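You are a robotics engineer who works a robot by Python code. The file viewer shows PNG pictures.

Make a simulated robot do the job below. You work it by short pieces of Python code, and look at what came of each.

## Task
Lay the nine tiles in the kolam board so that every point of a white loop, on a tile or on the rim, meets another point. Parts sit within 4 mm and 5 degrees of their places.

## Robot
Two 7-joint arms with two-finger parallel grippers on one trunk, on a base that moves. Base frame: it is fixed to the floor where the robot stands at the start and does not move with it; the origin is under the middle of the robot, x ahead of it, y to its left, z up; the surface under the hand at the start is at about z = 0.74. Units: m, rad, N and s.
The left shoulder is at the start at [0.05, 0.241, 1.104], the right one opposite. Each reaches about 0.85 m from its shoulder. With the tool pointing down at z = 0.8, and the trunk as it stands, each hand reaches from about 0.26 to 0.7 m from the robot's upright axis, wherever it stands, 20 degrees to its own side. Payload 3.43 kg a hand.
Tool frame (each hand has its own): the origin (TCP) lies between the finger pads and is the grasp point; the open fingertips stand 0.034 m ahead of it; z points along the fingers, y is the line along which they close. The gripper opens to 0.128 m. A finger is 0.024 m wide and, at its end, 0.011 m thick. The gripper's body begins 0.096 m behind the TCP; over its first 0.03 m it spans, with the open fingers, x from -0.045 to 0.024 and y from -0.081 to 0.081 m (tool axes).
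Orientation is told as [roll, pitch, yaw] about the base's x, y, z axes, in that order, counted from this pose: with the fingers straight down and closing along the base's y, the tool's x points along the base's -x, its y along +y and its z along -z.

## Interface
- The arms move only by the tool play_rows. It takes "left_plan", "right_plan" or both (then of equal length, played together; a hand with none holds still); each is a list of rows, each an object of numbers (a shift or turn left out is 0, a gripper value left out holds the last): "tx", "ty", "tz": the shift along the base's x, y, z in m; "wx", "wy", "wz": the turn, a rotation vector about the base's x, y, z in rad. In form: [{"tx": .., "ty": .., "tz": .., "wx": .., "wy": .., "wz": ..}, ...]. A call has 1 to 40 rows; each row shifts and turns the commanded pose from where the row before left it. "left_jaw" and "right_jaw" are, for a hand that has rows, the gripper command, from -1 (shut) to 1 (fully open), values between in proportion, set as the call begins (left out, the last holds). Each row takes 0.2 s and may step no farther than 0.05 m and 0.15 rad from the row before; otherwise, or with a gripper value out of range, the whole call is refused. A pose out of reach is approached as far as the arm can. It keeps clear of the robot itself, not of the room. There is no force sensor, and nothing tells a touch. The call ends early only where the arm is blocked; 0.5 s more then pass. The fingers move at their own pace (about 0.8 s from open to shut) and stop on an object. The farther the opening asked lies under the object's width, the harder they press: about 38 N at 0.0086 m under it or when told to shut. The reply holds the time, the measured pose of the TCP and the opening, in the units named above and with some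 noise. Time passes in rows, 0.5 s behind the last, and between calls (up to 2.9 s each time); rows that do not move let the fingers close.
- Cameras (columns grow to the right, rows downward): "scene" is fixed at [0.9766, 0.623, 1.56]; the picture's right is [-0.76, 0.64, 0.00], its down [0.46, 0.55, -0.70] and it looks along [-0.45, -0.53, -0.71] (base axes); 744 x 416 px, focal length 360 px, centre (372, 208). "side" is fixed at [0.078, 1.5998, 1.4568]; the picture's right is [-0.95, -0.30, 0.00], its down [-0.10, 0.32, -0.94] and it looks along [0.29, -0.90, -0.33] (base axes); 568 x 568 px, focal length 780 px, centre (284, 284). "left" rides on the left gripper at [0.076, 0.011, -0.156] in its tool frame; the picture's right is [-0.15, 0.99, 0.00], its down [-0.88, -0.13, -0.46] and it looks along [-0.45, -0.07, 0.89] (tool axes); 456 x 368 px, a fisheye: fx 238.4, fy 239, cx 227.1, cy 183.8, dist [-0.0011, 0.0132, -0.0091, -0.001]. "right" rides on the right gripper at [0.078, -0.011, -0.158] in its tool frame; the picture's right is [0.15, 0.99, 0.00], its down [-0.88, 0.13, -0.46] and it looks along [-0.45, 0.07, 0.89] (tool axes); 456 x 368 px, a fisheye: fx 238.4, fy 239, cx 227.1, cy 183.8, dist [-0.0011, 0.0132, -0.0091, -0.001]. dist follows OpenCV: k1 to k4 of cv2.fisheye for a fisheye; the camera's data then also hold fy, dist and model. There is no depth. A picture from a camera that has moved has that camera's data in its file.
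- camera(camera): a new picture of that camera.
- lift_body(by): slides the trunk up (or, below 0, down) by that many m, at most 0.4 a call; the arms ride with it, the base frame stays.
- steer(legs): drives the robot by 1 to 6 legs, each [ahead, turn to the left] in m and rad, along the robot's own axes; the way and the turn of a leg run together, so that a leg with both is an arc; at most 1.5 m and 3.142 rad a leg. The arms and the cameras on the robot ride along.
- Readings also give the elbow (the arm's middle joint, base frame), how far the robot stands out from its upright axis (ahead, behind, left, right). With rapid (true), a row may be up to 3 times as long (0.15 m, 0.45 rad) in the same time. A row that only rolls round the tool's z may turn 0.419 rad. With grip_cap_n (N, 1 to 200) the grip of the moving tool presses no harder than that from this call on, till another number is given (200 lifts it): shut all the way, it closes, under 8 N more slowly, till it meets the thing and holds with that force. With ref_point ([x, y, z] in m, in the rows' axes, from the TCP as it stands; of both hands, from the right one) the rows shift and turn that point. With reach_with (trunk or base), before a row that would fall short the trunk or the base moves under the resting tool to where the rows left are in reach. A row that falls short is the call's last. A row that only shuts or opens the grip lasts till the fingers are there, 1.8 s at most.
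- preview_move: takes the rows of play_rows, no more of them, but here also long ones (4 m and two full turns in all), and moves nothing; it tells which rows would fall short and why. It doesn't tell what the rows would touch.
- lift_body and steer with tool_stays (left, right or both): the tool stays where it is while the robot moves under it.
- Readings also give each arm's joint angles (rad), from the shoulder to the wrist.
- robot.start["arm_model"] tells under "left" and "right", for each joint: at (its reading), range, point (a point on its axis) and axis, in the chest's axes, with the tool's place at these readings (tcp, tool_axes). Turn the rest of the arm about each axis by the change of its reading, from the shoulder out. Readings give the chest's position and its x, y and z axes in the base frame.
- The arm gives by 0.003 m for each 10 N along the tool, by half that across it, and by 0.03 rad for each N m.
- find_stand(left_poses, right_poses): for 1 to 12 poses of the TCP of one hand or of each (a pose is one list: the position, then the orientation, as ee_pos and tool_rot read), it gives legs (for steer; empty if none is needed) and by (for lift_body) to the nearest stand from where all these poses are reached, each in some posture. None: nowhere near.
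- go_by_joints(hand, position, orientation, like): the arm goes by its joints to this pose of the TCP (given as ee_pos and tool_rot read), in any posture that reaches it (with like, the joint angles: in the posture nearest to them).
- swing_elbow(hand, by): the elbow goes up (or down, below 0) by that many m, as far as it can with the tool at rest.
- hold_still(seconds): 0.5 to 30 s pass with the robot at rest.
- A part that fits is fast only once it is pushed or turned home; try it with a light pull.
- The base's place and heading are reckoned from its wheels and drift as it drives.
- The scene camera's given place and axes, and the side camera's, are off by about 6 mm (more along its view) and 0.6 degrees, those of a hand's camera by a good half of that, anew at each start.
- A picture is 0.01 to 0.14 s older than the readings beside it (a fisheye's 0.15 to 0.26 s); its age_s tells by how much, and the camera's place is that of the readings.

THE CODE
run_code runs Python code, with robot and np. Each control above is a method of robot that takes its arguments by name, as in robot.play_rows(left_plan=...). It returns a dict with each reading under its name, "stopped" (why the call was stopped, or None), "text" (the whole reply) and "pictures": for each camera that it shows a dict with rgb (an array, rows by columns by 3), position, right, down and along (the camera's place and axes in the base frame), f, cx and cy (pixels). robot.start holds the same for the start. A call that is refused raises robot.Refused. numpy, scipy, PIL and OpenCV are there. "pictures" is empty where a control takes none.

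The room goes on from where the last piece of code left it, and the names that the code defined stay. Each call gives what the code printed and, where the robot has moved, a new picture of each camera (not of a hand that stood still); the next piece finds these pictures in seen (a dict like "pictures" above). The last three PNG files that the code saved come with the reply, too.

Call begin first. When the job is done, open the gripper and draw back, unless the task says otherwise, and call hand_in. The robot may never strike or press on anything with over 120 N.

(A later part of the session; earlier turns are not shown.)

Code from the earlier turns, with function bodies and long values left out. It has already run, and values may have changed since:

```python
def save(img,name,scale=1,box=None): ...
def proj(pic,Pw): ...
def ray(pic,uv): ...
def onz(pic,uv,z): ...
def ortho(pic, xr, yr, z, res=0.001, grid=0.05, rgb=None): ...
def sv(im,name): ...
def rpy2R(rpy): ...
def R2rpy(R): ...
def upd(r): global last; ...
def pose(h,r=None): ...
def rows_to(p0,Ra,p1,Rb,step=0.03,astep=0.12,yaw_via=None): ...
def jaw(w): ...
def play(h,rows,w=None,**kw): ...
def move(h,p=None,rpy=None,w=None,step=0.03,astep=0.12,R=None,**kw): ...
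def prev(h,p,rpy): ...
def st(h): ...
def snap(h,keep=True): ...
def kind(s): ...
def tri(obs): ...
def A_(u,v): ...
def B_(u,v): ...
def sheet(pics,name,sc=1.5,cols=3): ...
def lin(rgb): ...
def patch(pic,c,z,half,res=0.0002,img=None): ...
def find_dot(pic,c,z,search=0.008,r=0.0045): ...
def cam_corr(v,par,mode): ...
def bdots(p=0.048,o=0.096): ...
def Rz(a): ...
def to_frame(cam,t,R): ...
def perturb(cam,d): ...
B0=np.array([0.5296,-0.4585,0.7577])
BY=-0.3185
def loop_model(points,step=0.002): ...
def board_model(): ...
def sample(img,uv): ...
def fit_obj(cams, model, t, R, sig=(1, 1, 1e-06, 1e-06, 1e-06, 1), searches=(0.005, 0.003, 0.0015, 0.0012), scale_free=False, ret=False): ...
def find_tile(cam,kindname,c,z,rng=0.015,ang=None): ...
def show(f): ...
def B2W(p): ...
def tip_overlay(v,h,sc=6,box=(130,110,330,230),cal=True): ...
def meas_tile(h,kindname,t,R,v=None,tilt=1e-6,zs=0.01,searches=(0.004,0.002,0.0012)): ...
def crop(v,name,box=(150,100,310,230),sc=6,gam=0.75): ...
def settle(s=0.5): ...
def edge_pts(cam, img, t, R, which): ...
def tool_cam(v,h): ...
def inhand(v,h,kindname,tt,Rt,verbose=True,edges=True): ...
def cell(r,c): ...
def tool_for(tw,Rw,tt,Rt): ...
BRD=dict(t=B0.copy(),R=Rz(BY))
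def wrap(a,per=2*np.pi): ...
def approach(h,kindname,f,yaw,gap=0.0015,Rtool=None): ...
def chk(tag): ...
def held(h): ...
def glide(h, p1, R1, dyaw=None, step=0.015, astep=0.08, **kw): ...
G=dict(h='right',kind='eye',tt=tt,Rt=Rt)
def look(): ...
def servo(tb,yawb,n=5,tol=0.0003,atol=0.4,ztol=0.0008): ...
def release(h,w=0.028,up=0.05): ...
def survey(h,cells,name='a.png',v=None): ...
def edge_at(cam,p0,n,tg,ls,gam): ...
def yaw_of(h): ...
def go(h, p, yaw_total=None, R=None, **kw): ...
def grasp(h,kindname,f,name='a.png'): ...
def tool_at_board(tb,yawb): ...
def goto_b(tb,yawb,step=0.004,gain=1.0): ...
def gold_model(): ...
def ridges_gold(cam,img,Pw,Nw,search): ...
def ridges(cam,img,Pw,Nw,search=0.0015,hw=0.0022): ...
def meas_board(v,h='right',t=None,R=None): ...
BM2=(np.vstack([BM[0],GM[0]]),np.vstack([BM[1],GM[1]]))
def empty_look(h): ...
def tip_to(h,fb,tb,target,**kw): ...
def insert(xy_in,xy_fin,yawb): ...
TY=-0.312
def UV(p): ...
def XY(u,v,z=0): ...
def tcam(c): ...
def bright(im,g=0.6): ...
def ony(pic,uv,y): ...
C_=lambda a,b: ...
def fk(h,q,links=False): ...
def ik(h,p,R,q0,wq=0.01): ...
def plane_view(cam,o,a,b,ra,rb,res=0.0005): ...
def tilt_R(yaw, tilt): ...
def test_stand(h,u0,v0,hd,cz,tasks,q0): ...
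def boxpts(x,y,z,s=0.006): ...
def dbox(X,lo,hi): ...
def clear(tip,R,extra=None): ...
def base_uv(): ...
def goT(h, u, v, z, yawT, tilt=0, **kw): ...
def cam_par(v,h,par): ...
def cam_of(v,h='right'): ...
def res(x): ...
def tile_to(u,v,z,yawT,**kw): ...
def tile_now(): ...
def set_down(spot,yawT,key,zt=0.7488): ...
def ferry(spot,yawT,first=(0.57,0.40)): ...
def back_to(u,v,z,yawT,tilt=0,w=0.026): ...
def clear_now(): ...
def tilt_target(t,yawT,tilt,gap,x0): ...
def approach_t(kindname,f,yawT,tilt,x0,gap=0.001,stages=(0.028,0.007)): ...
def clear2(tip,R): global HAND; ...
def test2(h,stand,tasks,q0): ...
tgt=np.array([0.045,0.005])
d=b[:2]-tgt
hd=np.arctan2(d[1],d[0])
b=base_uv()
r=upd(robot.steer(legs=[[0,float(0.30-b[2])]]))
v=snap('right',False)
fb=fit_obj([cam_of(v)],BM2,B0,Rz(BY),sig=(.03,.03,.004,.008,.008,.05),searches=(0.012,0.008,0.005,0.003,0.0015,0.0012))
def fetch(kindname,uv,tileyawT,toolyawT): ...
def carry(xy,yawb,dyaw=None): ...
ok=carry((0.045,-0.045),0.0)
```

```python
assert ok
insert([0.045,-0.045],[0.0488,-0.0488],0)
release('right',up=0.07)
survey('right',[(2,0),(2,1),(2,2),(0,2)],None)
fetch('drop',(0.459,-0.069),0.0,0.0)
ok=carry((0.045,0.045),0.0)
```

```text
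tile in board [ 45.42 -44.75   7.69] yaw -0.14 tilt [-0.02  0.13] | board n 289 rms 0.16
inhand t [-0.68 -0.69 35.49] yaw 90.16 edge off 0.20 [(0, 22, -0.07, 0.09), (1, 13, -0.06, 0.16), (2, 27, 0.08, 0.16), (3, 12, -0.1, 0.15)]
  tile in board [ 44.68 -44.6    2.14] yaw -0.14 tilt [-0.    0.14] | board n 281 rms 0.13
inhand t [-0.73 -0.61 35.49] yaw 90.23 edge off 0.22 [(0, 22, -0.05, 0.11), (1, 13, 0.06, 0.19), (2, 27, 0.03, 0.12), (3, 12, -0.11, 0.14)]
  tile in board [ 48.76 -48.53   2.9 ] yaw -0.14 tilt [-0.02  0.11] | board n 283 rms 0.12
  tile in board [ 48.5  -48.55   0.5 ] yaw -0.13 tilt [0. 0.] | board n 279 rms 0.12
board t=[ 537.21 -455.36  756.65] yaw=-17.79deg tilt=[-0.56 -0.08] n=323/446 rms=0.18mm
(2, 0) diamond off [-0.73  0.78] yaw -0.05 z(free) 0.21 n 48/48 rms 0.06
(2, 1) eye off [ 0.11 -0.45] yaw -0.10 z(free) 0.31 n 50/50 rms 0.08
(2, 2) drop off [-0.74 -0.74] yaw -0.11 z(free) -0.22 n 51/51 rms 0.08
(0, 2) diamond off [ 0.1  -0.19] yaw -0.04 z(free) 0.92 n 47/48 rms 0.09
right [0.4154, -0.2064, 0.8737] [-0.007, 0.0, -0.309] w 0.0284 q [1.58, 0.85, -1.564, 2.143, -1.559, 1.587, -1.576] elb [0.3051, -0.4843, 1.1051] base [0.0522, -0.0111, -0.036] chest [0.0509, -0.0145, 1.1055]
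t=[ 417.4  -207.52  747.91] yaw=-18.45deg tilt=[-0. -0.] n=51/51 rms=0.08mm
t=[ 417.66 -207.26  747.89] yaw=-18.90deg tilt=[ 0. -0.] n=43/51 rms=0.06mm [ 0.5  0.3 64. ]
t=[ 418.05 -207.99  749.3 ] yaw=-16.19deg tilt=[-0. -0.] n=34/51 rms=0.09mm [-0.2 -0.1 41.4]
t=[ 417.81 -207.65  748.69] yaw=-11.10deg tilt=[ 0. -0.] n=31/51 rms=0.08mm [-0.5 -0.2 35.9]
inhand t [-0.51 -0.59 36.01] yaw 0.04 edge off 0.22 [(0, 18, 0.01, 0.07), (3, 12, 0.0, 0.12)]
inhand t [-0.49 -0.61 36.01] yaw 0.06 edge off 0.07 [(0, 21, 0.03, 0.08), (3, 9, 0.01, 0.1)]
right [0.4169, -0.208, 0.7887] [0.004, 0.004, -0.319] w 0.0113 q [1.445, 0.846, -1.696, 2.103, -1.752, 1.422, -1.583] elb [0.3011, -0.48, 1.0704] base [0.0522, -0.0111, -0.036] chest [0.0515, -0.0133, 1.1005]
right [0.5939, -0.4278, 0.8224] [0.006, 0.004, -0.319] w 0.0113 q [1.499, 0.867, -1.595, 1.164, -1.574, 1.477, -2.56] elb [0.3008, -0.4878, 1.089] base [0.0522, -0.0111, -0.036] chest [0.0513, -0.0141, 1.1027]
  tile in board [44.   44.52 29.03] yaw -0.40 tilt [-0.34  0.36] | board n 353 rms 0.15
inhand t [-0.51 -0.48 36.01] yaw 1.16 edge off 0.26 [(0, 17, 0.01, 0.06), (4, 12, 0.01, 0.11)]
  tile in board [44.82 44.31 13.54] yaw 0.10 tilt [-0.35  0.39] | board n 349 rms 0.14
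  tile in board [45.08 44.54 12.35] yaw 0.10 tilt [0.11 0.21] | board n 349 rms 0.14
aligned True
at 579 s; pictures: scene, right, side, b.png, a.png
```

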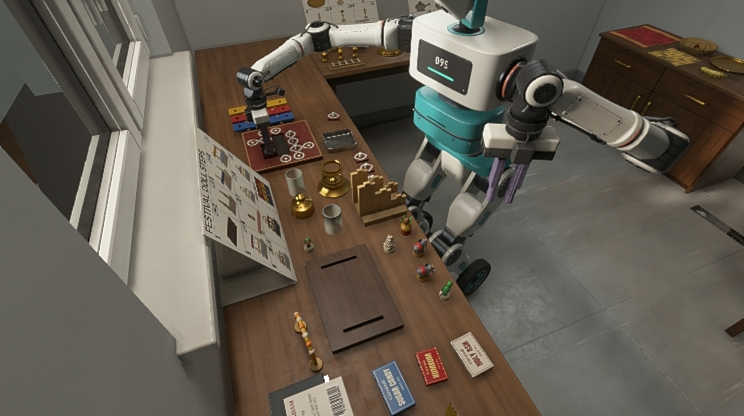

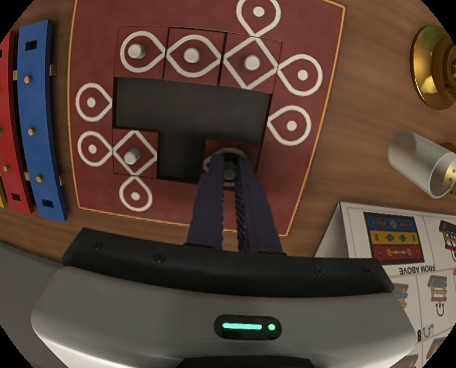

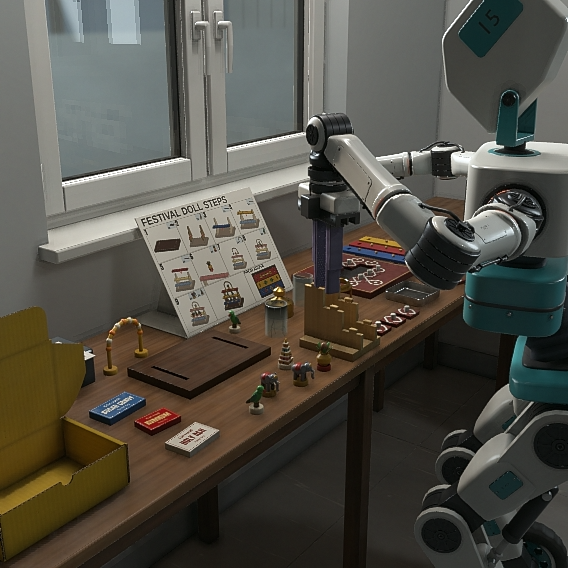

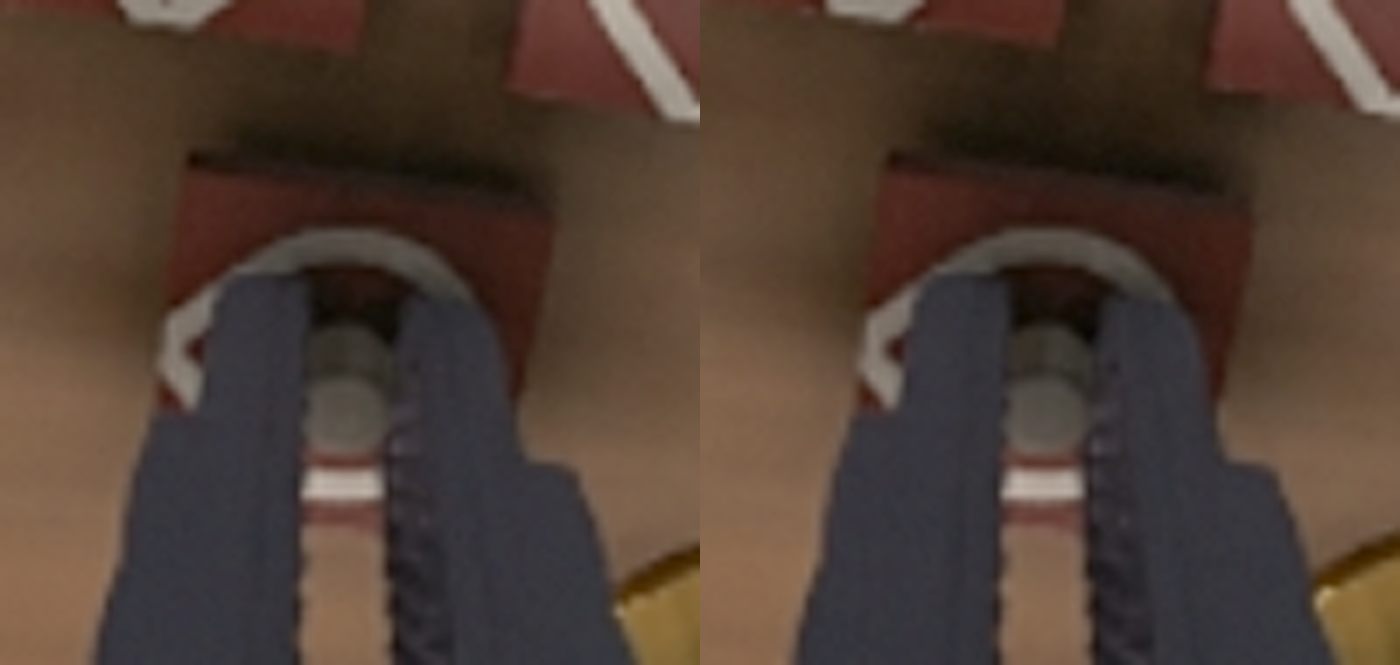

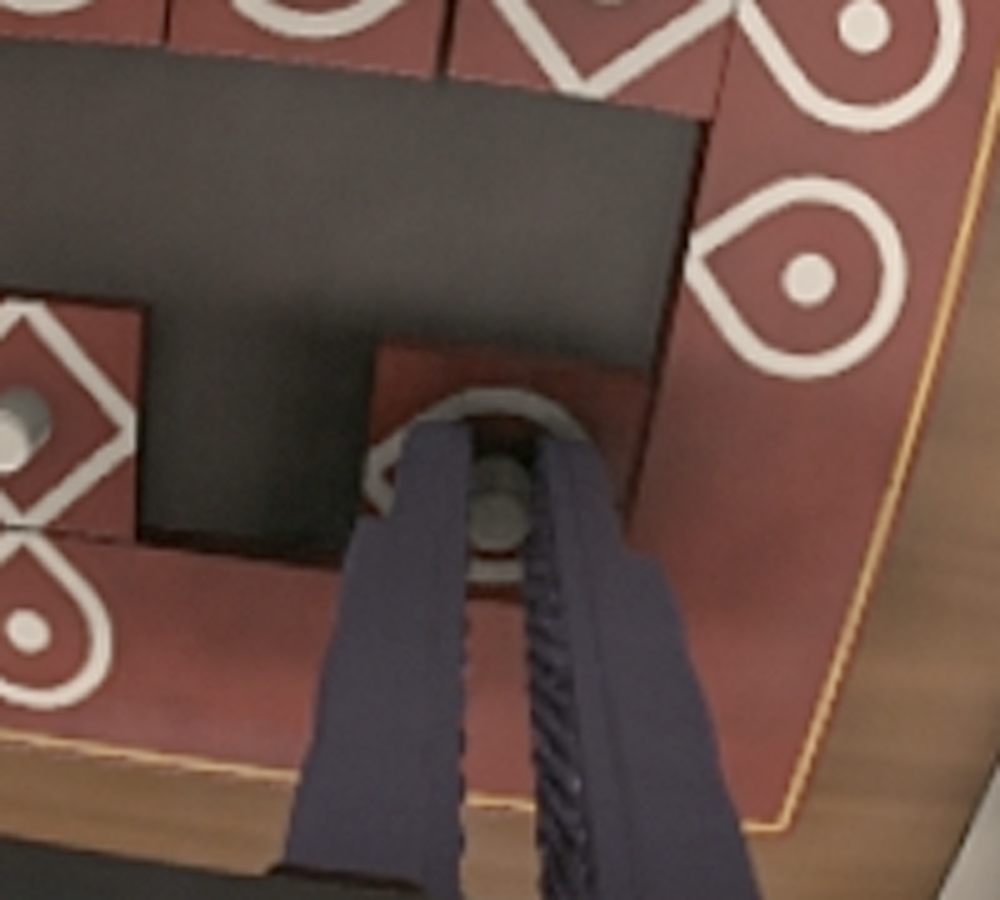

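```python
assert ok
insert([0.045,0.045],[0.049,0.049],0)
release('right',up=0.07)
go('right',BRD['t']+BRD['R']@np.array([0.04,0.0,0.11]),0,step=0.03,w=0.128); settle(); settle()
survey('right',[(2,0),(2,1),(2,2),(0,2),(0,0)])
```

```text
tile in board [45.45 44.89  6.8 ] yaw 0.10 tilt [0.12 0.19] | board n 347 rms 0.14
inhand t [-0.51 -0.68 36.01] yaw 0.51 edge off 0.33 [(0, 14, 0.04, 0.06), (2, 6, -0.0, 0.11), (3, 6, 0.02, 0.17), (4, 12, 0.01, 0.13)]
  tile in board [44.55 45.38  2.86] yaw 0.10 tilt [0.13 0.21] | board n 346 rms 0.14
inhand t [-0.46 -0.65 36.01] yaw 0.76 edge off 0.37 [(0, 18, 0.05, 0.08), (2, 10, -0.05, 0.16), (3, 9, 0.08, 0.18), (4, 12, -0.02, 0.14)]
  tile in board [49.   48.79  2.3 ] yaw 0.06 tilt [0.18 0.25] | board n 343 rms 0.13
  tile in board [48.95 48.75  0.06] yaw 0.08 tilt [0.13 0.23] | board n 342 rms 0.13
board t=[ 537.67 -456.47  758.32] yaw=-17.83deg tilt=[ 0.08 -0.51] n=382/446 rms=0.20mm
(2, 0) diamond off [-0.74  0.81] yaw 0.02 z(free) 0.26 n 48/48 rms 0.06
(2, 1) eye off [ 0.18 -0.47] yaw 0.04 z(free) -0.10 n 50/50 rms 0.05
(2, 2) drop off [-0.65 -0.71] yaw 0.10 z(free) -0.34 n 51/51 rms 0.06
(0, 2) diamond off [ 0.1 -0.3] yaw -0.11 z(free) 0.93 n 48/48 rms 0.10
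(0, 0) drop off [0.67 0.55] yaw 0.63 z(free) 0.40 n 51/51 rms 0.09
at 591 s; pictures: scene, right, side, a.png
```

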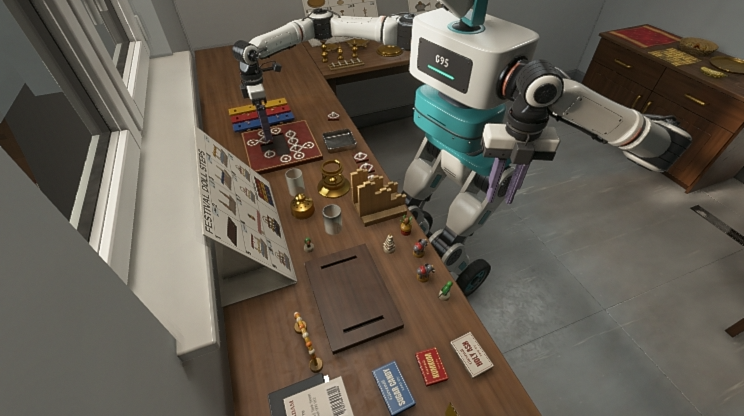

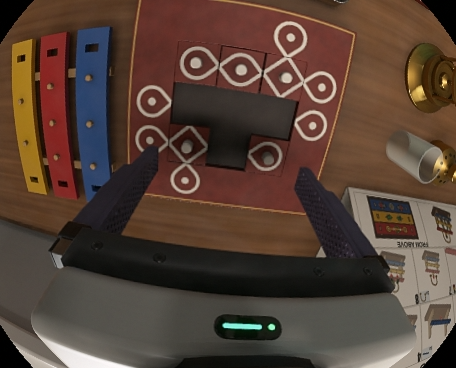

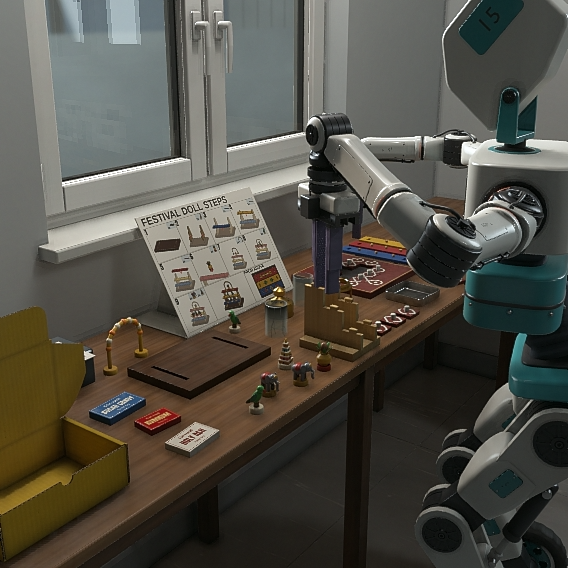

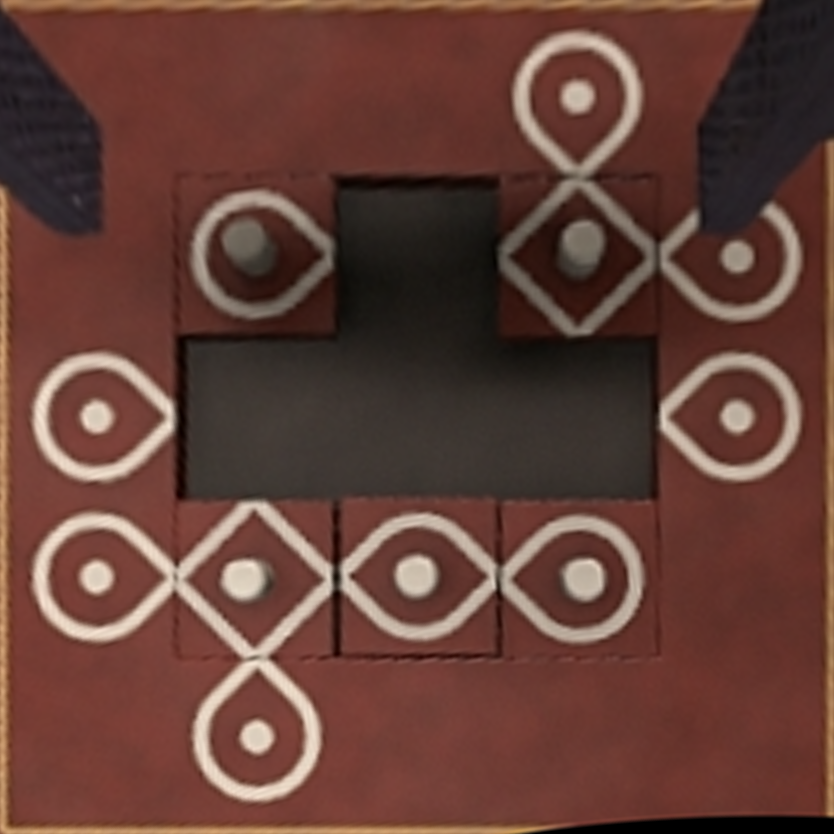

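```python
fetch('eye',(0.397,-0.098),np.pi/2,-np.pi/2)
ok=carry((0.044,0.0),0.0,dyaw=-np.pi/2)
```

```text
right [0.3482, -0.2151, 0.8731] [-0.002, 0.002, -1.878] w 0.0279 q [1.567, 0.97, -1.573, 2.398, -1.574, 1.567, 0.129] elb [0.2751, -0.5096, 1.1108] base [0.0522, -0.0111, -0.036] chest [0.0506, -0.0138, 1.1121]
t=[ 346.77 -214.03  748.2 ] yaw=71.46deg tilt=[ 0. -0.] n=50/50 rms=0.09mm
t=[ 345.56 -214.12  748.08] yaw=71.37deg tilt=[-0. -0.] n=41/50 rms=0.08mm [-0.4 -0.2 64.5]
t=[ 346.82 -215.42  748.97] yaw=72.18deg tilt=[-0. -0.] n=33/50 rms=0.07mm [ 0.1 -0.2 40.8]
t=[ 345.01 -213.79  749.4 ] yaw=69.03deg tilt=[-0. -0.] n=30/50 rms=0.07mm [ 0.1 -0.3 35.5]
inhand t [ 0.09 -0.51 35.5 ] yaw 179.93 edge off 0.19 [(0, 29, -0.02, 0.11), (1, 43, 0.03, 0.14), (2, 11, -0.1, 0.13)]
inhand t [ 0.1  -0.47 35.5 ] yaw 179.90 edge off 0.21 [(0, 30, -0.02, 0.13), (1, 43, 0.02, 0.14), (2, 12, -0.08, 0.11), (4, 1, 0.16, 0.0)]
right [0.3454, -0.2136, 0.7881] [0.003, -0.004, -1.897] w 0.0112 q [1.363, 0.941, -1.707, 2.353, -1.876, 1.45, 0.159] elb [0.2811, -0.5034, 1.065] base [0.0522, -0.0111, -0.036] chest [0.0507, -0.0138, 1.1121]
right [0.5806, -0.4714, 0.8223] [0.005, -0.004, 2.84] w 0.0112 q [1.421, 0.927, -1.508, 1.126, -1.63, 1.489, 0.466] elb [0.2868, -0.4993, 1.0863] base [0.0522, -0.0111, -0.036] chest [0.051, -0.0127, 1.116]
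  tile in board [46.2  -1.89 29.21] yaw 0.42 tilt [ 0.16 -0.39] | board n 340 rms 0.14
inhand t [ 3.00e-02 -7.90e-01  3.55e+01] yaw 179.18 edge off 0.17 [(0, 18, 0.0, 0.04), (2, 13, 0.0, 0.12)]
  tile in board [43.92 -0.69 13.55] yaw -0.16 tilt [0.38 0.08] | board n 328 rms 0.11
  tile in board [43.98 -0.61 12.43] yaw -0.15 tilt [0.38 0.06] | board n 327 rms 0.11
  tile in board [44.17 -0.21 12.05] yaw -0.15 tilt [-0.24 -0.22] | board n 326 rms 0.13
aligned True
at 616 s; pictures: scene, right, side, b.png, a.png
```

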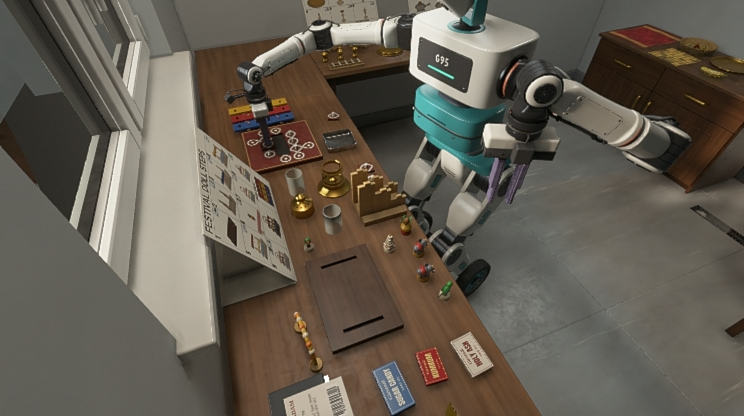

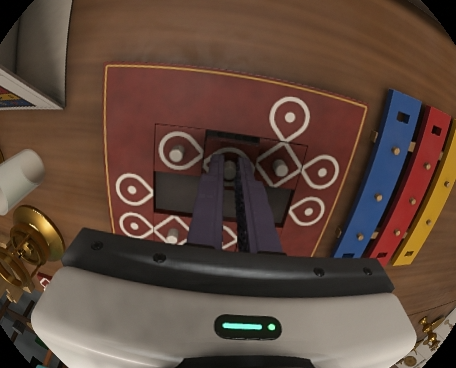

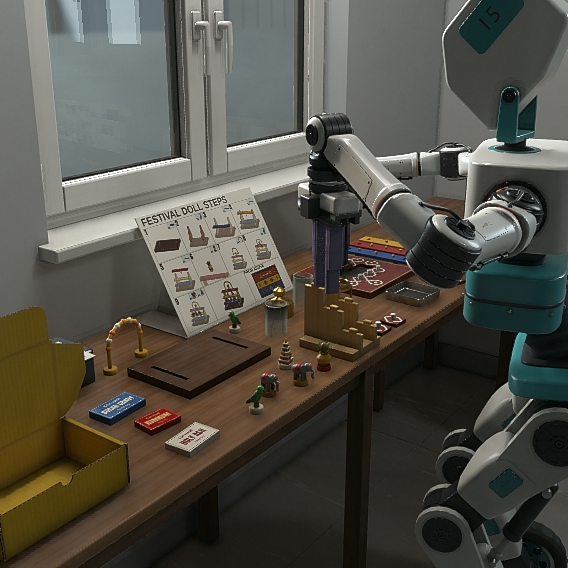

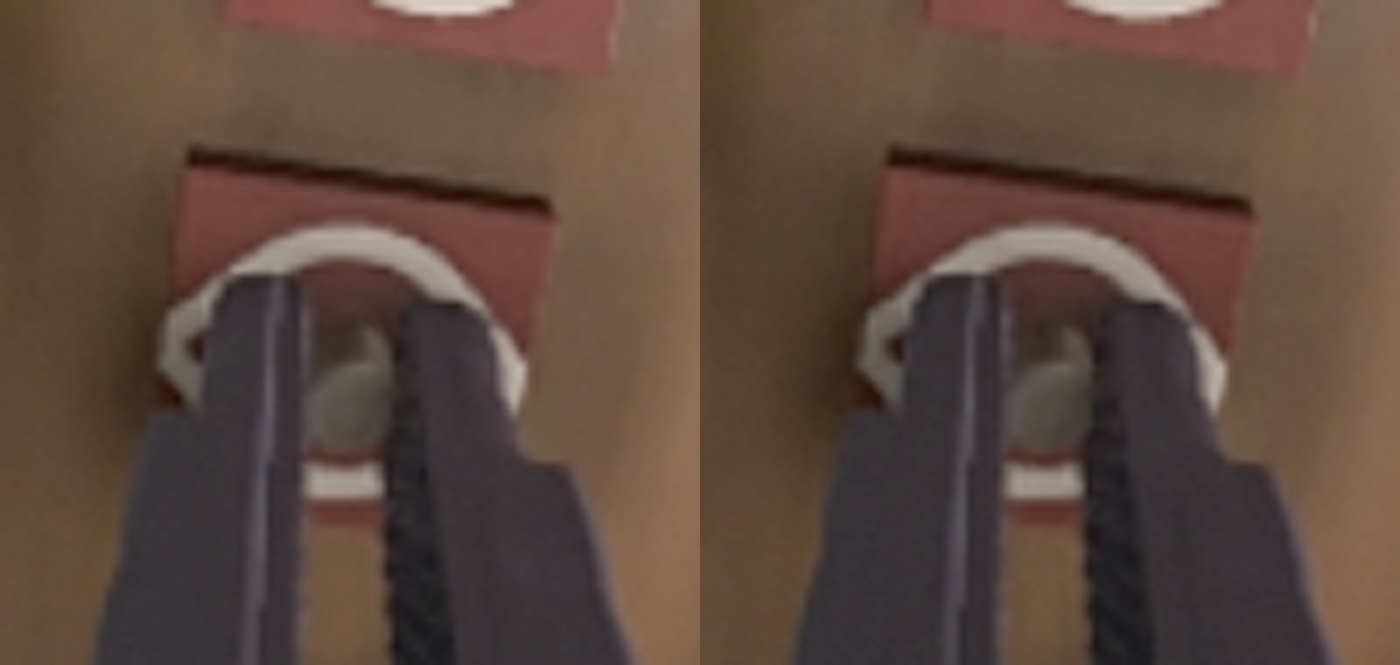

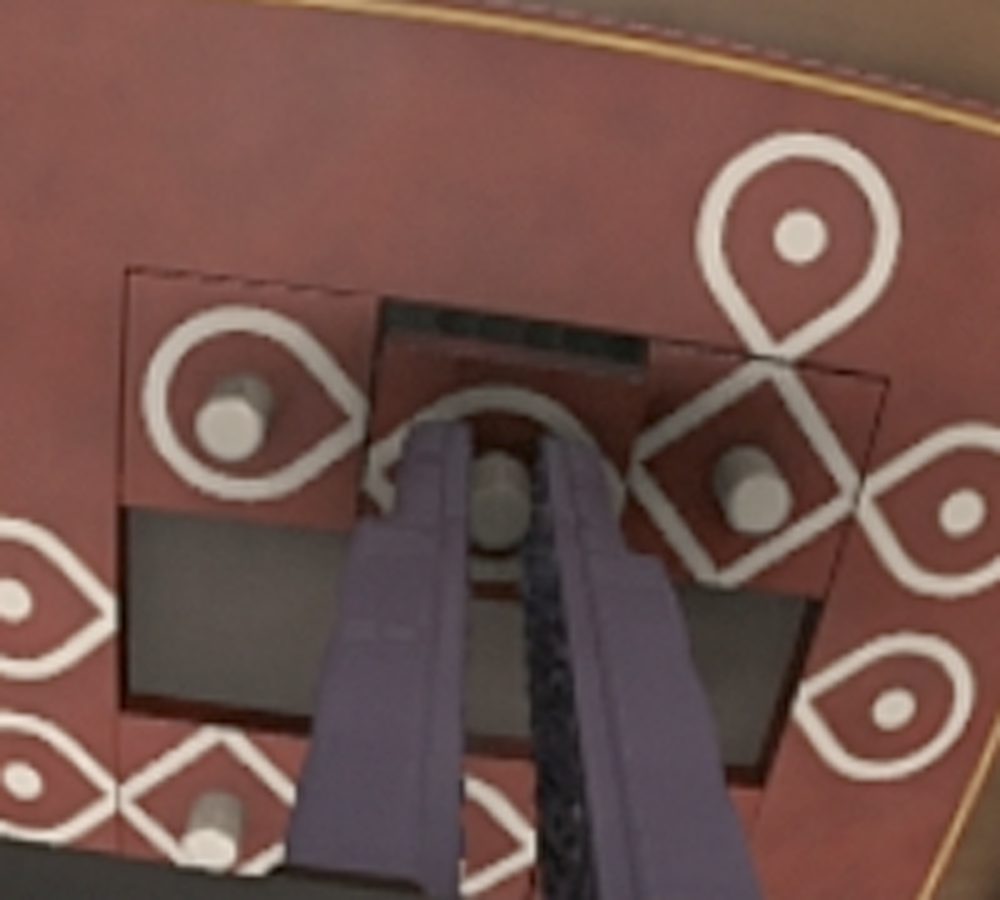

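```python
assert ok
insert([0.044,0.0],[0.049,0.0],0)
release('right',up=0.07)
go('right',BRD['t']+BRD['R']@np.array([-0.03,0.0,0.11]),0,step=0.03,w=0.128); settle(); settle()
survey('right',[(2,0),(2,1),(2,2),(0,2),(0,0),(0,1)])
```

```text
tile in board [44.18 -0.08  6.87] yaw -0.14 tilt [-0.23 -0.2 ] | board n 317 rms 0.14
inhand t [ 0.04 -0.72 35.5 ] yaw 178.99 edge off -0.00 [(0, 15, 0.0, 0.06), (2, 7, 0.01, 0.09)]
  tile in board [44.2  -0.13  2.72] yaw -0.15 tilt [-0.24 -0.2 ] | board n 311 rms 0.11
inhand t [ 0.1  -0.31 35.5 ] yaw 179.36 edge off 0.36 [(0, 16, -0.01, 0.18), (1, 10, 0.23, 0.36), (2, 12, -0.06, 0.09)]
  tile in board [48.68 -0.54  2.86] yaw -0.16 tilt [-0.28 -0.22] | board n 305 rms 0.12
  tile in board [48.87  0.2   0.36] yaw -0.14 tilt [-0.26 -0.23] | board n 302 rms 0.10
board t=[ 537.79 -456.35  757.57] yaw=-17.85deg tilt=[0.12 0.55] n=393/446 rms=0.20mm
(2, 0) diamond off [-0.71  0.92] yaw 0.14 z(free) 0.60 n 48/48 rms 0.08
(2, 1) eye off [ 0.16 -0.35] yaw 0.05 z(free) 0.26 n 50/50 rms 0.08
(2, 2) drop off [-0.66 -0.64] yaw 0.00 z(free) 0.05 n 51/51 rms 0.07
(0, 2) diamond off [ 0.11 -0.25] yaw -0.04 z(free) 0.57 n 48/48 rms 0.07
(0, 0) drop off [0.63 0.59] yaw 0.32 z(free) -0.08 n 51/51 rms 0.06
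(0, 1) eye off [0.71 0.32] yaw 0.02 z(free) 0.34 n 50/50 rms 0.06
at 628 s; pictures: scene, right, side, a.png
```

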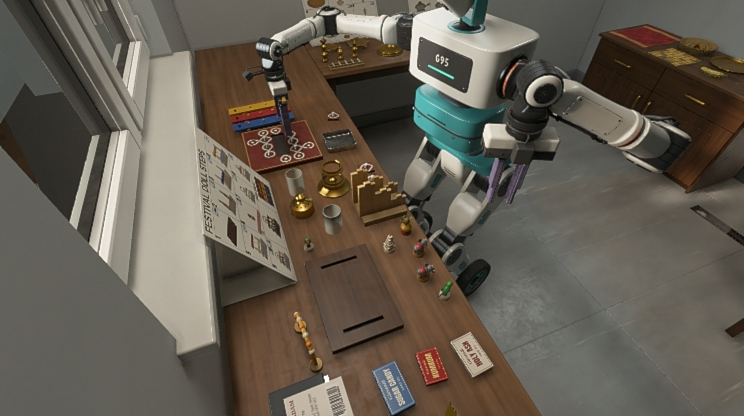

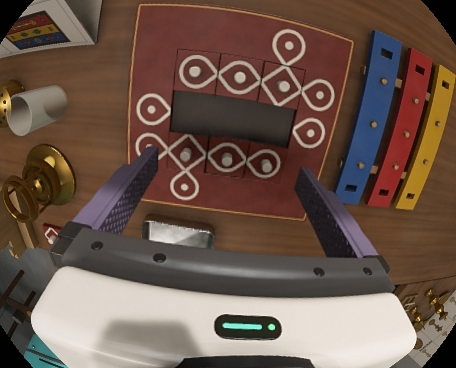

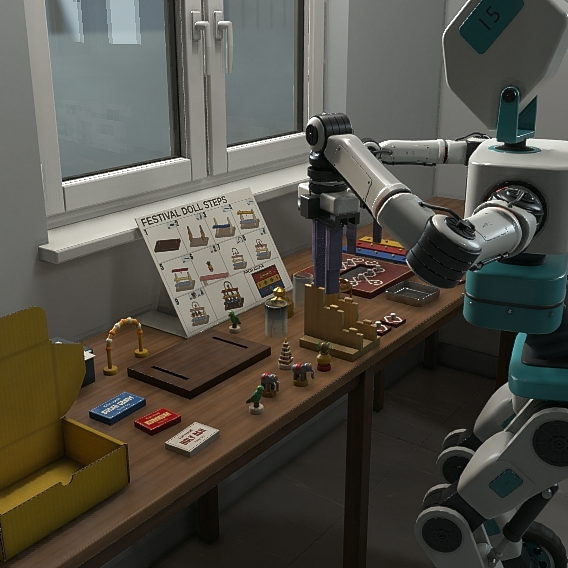

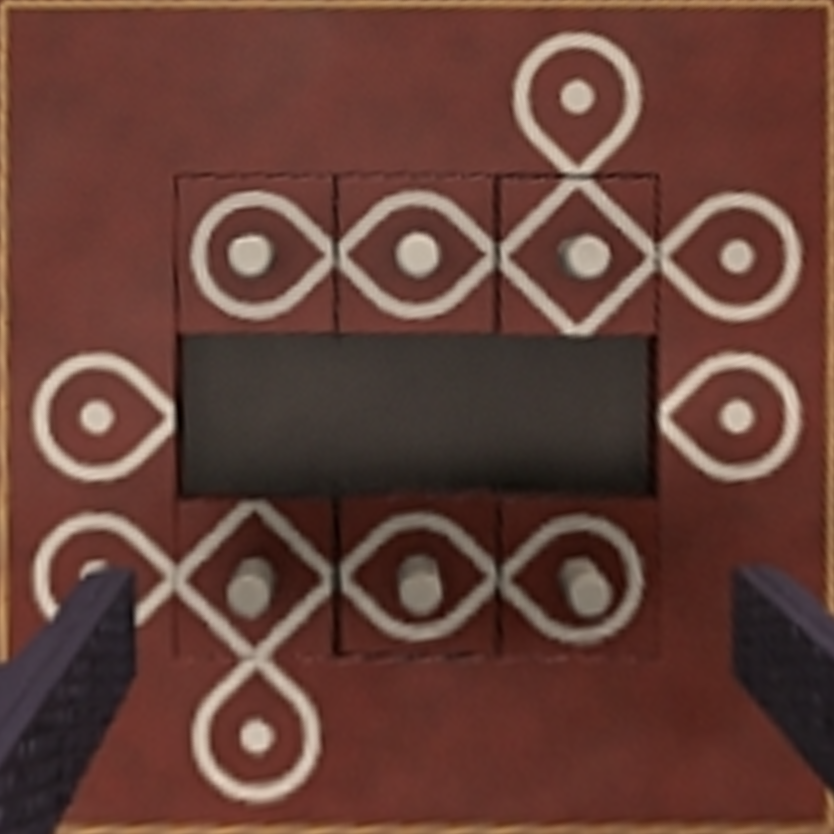

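```python
fetch('fan',(0.399,-0.033),-np.pi/2,-np.pi/2)
ok=carry((0.0,-0.047),np.pi,dyaw=-np.pi/2)
```

```text
right [0.3696, -0.1523, 0.8761] [0.007, -0.005, -1.883] w 0.0281 q [1.522, 0.7, -1.501, 2.264, -1.578, 1.63, 0.271] elb [0.3359, -0.4509, 1.0934] base [0.0522, -0.0111, -0.036] chest [0.051, -0.0133, 1.1055]
t=[ 369.95 -152.68  749.74] yaw=-108.36deg tilt=[-0. -0.] n=49/49 rms=0.08mm
t=[ 368.17 -152.12  748.28] yaw=-108.38deg tilt=[-0. -0.] n=40/49 rms=0.07mm [-0.6 -1.  64.5]
t=[ 367.3  -152.7   749.75] yaw=-107.94deg tilt=[-0.  0.] n=33/49 rms=0.07mm [-0.1  0.1 40.4]
t=[ 368.68 -152.77  748.34] yaw=-108.28deg tilt=[-0. -0.] n=30/49 rms=0.09mm [ 0.2 -0.3 35.5]
inhand t [ 0.45 -0.62 35.35] yaw 0.18 edge off 0.05 [(0, 29, -0.03, 0.17), (3, 27, 0.05, 0.12), (4, 12, -0.16, 0.16)]
inhand t [ 0.45 -0.61 35.35] yaw 0.19 edge off 0.03 [(0, 29, -0.03, 0.17), (3, 27, 0.05, 0.11), (4, 12, -0.12, 0.09)]
right [0.3681, -0.1524, 0.7887] [0.003, -0.007, -1.892] w 0.0111 q [1.344, 0.695, -1.641, 2.224, -1.841, 1.515, 0.258] elb [0.3302, -0.4475, 1.0521] base [0.0522, -0.0111, -0.036] chest [0.0511, -0.0133, 1.1055]
right [0.5232, -0.5007, 0.8243] [0.011, -0.007, 2.831] w 0.0111 q [1.379, 1.14, -1.454, 1.367, -1.644, 1.508, 0.499] elb [0.2266, -0.5348, 1.0812] base [0.0522, -0.0111, -0.036] chest [0.0508, -0.0136, 1.1077]
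  tile in board [  1.01 -47.96  30.78] yaw -179.81 tilt [ 0.   -0.14] | board n 414 rms 0.18
inhand t [ 0.34 -0.99 35.35] yaw -0.79 edge off 0.12 [(0, 20, 0.02, 0.09), (3, 4, 0.43, 0.69), (4, 13, -0.01, 0.18)]
  tile in board [ -0.07 -47.46  13.84] yaw -179.84 tilt [-0.11 -0.6 ] | board n 378 rms 0.16
  tile in board [ -0.19 -47.65  11.35] yaw -179.87 tilt [ 0.09 -0.12] | board n 374 rms 0.17
  tile in board [  0.26 -46.66  12.3 ] yaw -179.86 tilt [ 0.08 -0.12] | board n 374 rms 0.15
aligned True
at 653 s; pictures: scene, right, side, b.png, a.png
```

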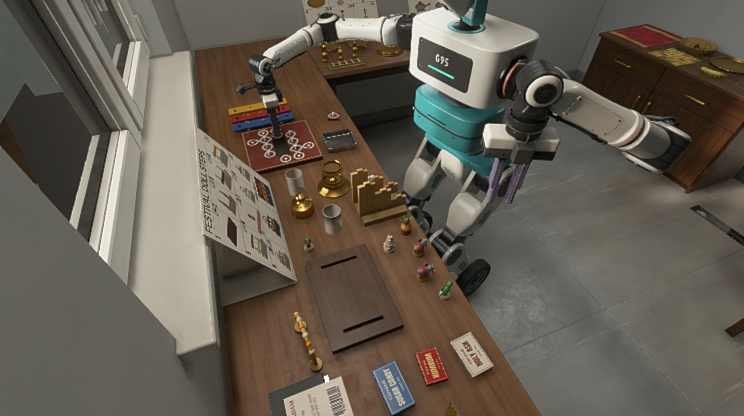

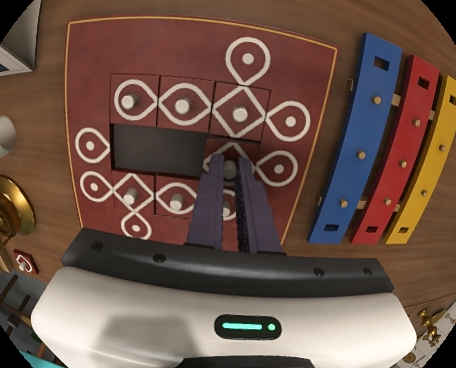

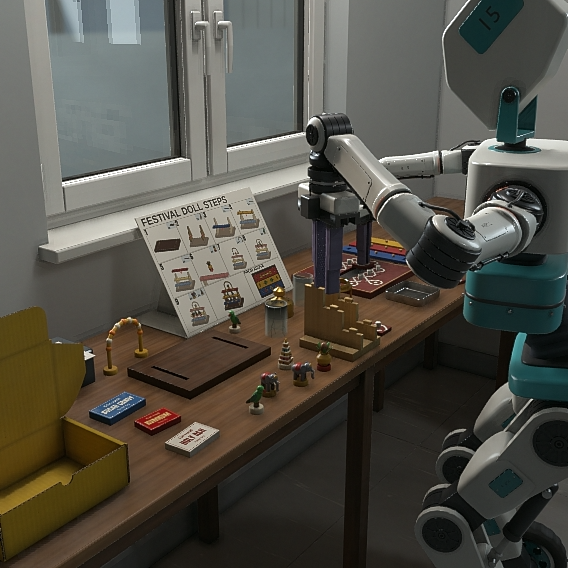

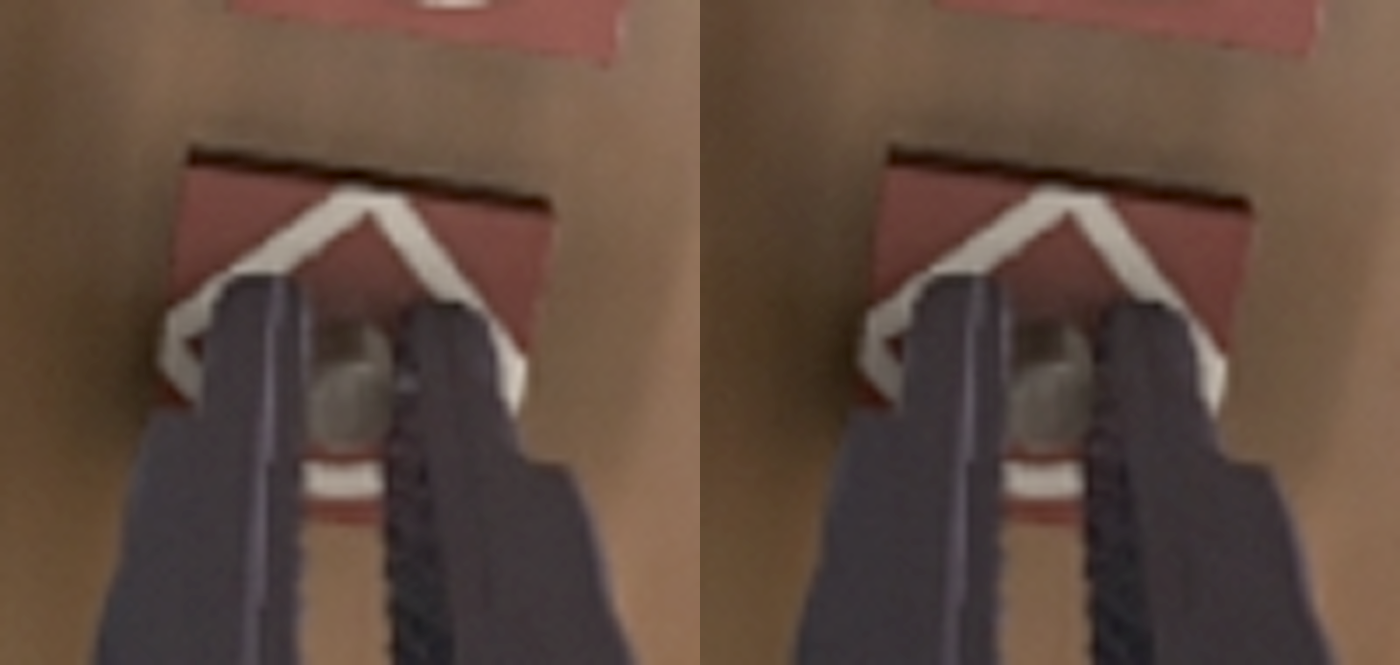

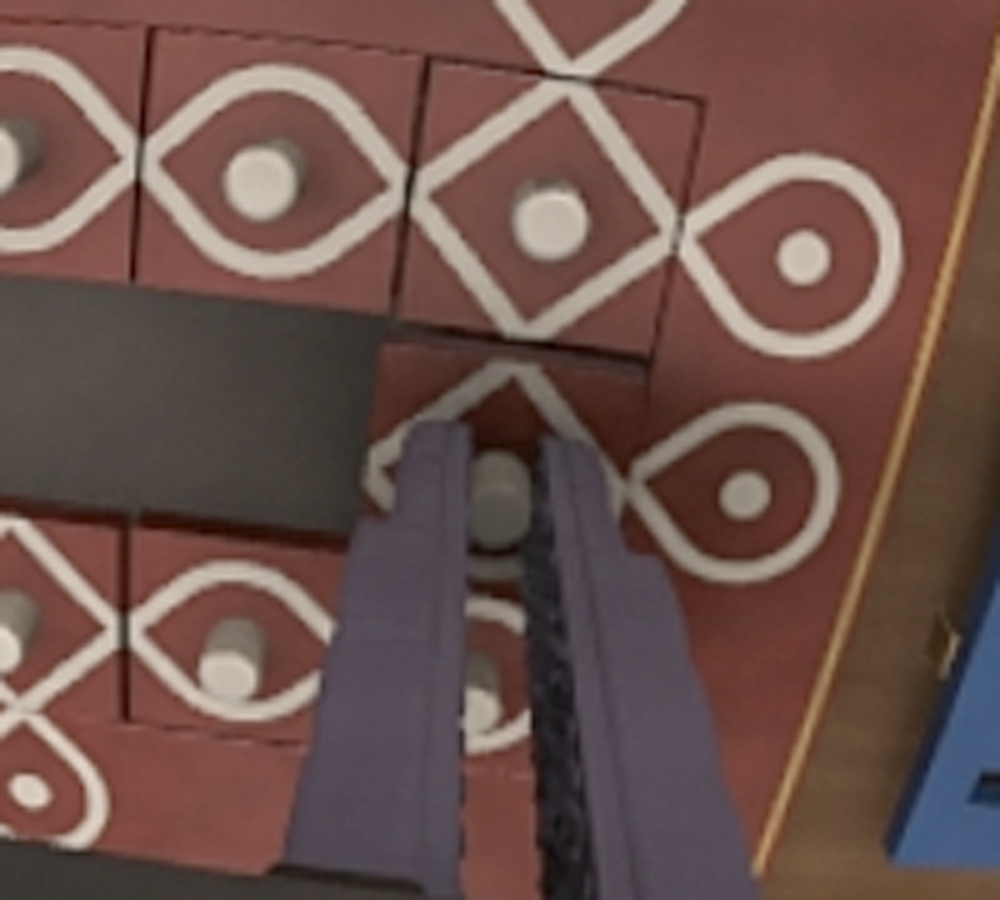

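```python
assert ok
insert([0.0,-0.047],[-0.0002,-0.0489],np.pi)
release('right',up=0.07)
survey('right',[(2,1),(2,2),(0,2),(0,1),(1,2)],None)
goT('right',0.44,-0.09,0.89,-np.pi/2,step=0.04,astep=0.14)
fetch('fan',(0.401,0.034),-np.pi/2,-np.pi/2)
t,a=tile_now(); tile_to(t[0],t[1],0.765,a,step=0.006); tile_to(0.425,-0.08,0.775,a,step=0.02)
ok=carry((0.0002,0.047),0.0,dyaw=np.pi/2)
```

```text
tile in board [ -0.67 -47.22   6.28] yaw -179.86 tilt [ 0.11 -0.12] | board n 369 rms 0.15
inhand t [ 0.4  -0.76 35.35] yaw 0.12 edge off 0.28 [(0, 21, 0.0, 0.11), (3, 24, 0.06, 0.21), (4, 12, -0.07, 0.12)]
  tile in board [  0.52 -47.3    3.45] yaw -179.84 tilt [ 0.06 -0.14] | board n 363 rms 0.12
inhand t [ 0.32 -0.87 35.35] yaw -0.07 edge off 0.10 [(0, 21, 0.05, 0.09), (3, 8, 0.01, 0.14), (4, 13, 0.0, 0.1)]
  tile in board [ -0.05 -48.73   1.71] yaw -179.85 tilt [ 0.04 -0.2 ] | board n 360 rms 0.12
  tile in board [ -0.17 -48.75   0.74] yaw -179.90 tilt [ 0.07 -0.2 ] | board n 359 rms 0.11
board t=[ 536.75 -455.34  756.46] yaw=-17.90deg tilt=[0.04 0.56] n=413/446 rms=0.21mm
(2, 1) eye off [-0.38 -0.2 ] yaw -1.02 z(free) 0.45 n 32/50 rms 0.10
(2, 2) drop off [-0.67 -0.62] yaw -0.00 z(free) -0.63 n 36/51 rms 0.08
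(0, 2) diamond off [ 0.13 -0.21] yaw -0.16 z(free) 0.43 n 48/48 rms 0.08
(0, 1) eye off [0.7  0.34] yaw 0.12 z(free) 0.05 n 50/50 rms 0.08
(1, 2) fan off [-0.51 -0.69] yaw 0.09 z(free) 0.64 n 49/49 rms 0.07
right [0.3929, -0.0903, 0.8735] [0.002, 0.0, -1.878] w 0.0284 q [1.501, 0.468, -1.499, 2.08, -1.607, 1.637, 0.311] elb [0.3726, -0.3913, 1.088] base [0.0522, -0.0111, -0.036] chest [0.0499, -0.013, 1.109]
t=[392.76 -90.43 748.47] yaw=-107.38deg tilt=[-0. -0.] n=49/49 rms=0.07mm
t=[391.98 -90.05 749.01] yaw=-107.31deg tilt=[-0.  0.] n=43/49 rms=0.14mm [-0.6 -0.5 64.2]
t=[392.79 -89.05 748.75] yaw=-107.35deg tilt=[-0.  0.] n=33/49 rms=0.10mm [ 0.5 -0.4 40.3]
t=[390.9  -90.13 747.35] yaw=-107.36deg tilt=[-0.  0.] n=31/49 rms=0.17mm [-0.8  0.1 36. ]
inhand t [-0.65 -0.63 36.14] yaw -0.26 edge off 0.02 [(0, 31, 0.01, 0.18), (3, 27, 0.04, 0.1), (4, 12, -0.12, 0.12)]
inhand t [-0.66 -0.64 36.14] yaw -0.20 edge off 0.04 [(0, 29, 0.01, 0.17), (3, 27, 0.04, 0.12), (4, 11, -0.1, 0.1)]
right [0.3919, -0.0893, 0.7875] [-0.003, 0.002, -1.874] w 0.0113 q [1.372, 0.468, -1.651, 2.04, -1.803, 1.499, 0.283] elb [0.3678, -0.3896, 1.0517] base [0.0522, -0.0111, -0.036] chest [0.0506, -0.013, 1.1076]
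right [0.5509, -0.4069, 0.8239] [-0.003, 0.006, -0.308] w 0.0113 q [1.484, 0.983, -1.597, 1.431, -1.602, 1.47, -2.419] elb [0.272, -0.5112, 1.092] base [0.0522, -0.0111, -0.036] chest [0.0513, -0.0139, 1.109]
  tile in board [-1.91 49.98 30.14] yaw -0.12 tilt [-0.03  0.42] | board n 406 rms 0.18
inhand t [-0.74 -0.66 36.14] yaw -0.19 edge off 0.43 [(0, 18, 0.02, 0.09), (2, 1, 0.96, 0.0), (4, 13, -0.02, 0.14)]
  tile in board [ 0.28 46.4  12.67] yaw -0.13 tilt [0.02 0.46] | board n 373 rms 0.11
  tile in board [ 0.25 46.42 12.54] yaw -0.12 tilt [-0.16 -0.01] | board n 372 rms 0.11
  tile in board [ 0.27 46.34 12.55] yaw -0.13 tilt [-0.16 -0.01] | board n 372 rms 0.12
  tile in board [-0.3  47.63 12.32] yaw -0.13 tilt [-0.14 -0.02] | board n 371 rms 0.12
  tile in board [-0.31 47.64 12.06] yaw -0.13 tilt [-0.14 -0.02] | board n 371 rms 0.12
  tile in board [ 0.26 46.39 11.83] yaw -0.13 tilt [-0.16 -0.02] | board n 372 rms 0.12
  tile in board [ 0.26 46.29 11.85] yaw -0.13 tilt [-0.16 -0.02] | board n 372 rms 0.12
aligned False
at 693 s; pictures: scene, right, side, b.png, a.png
```

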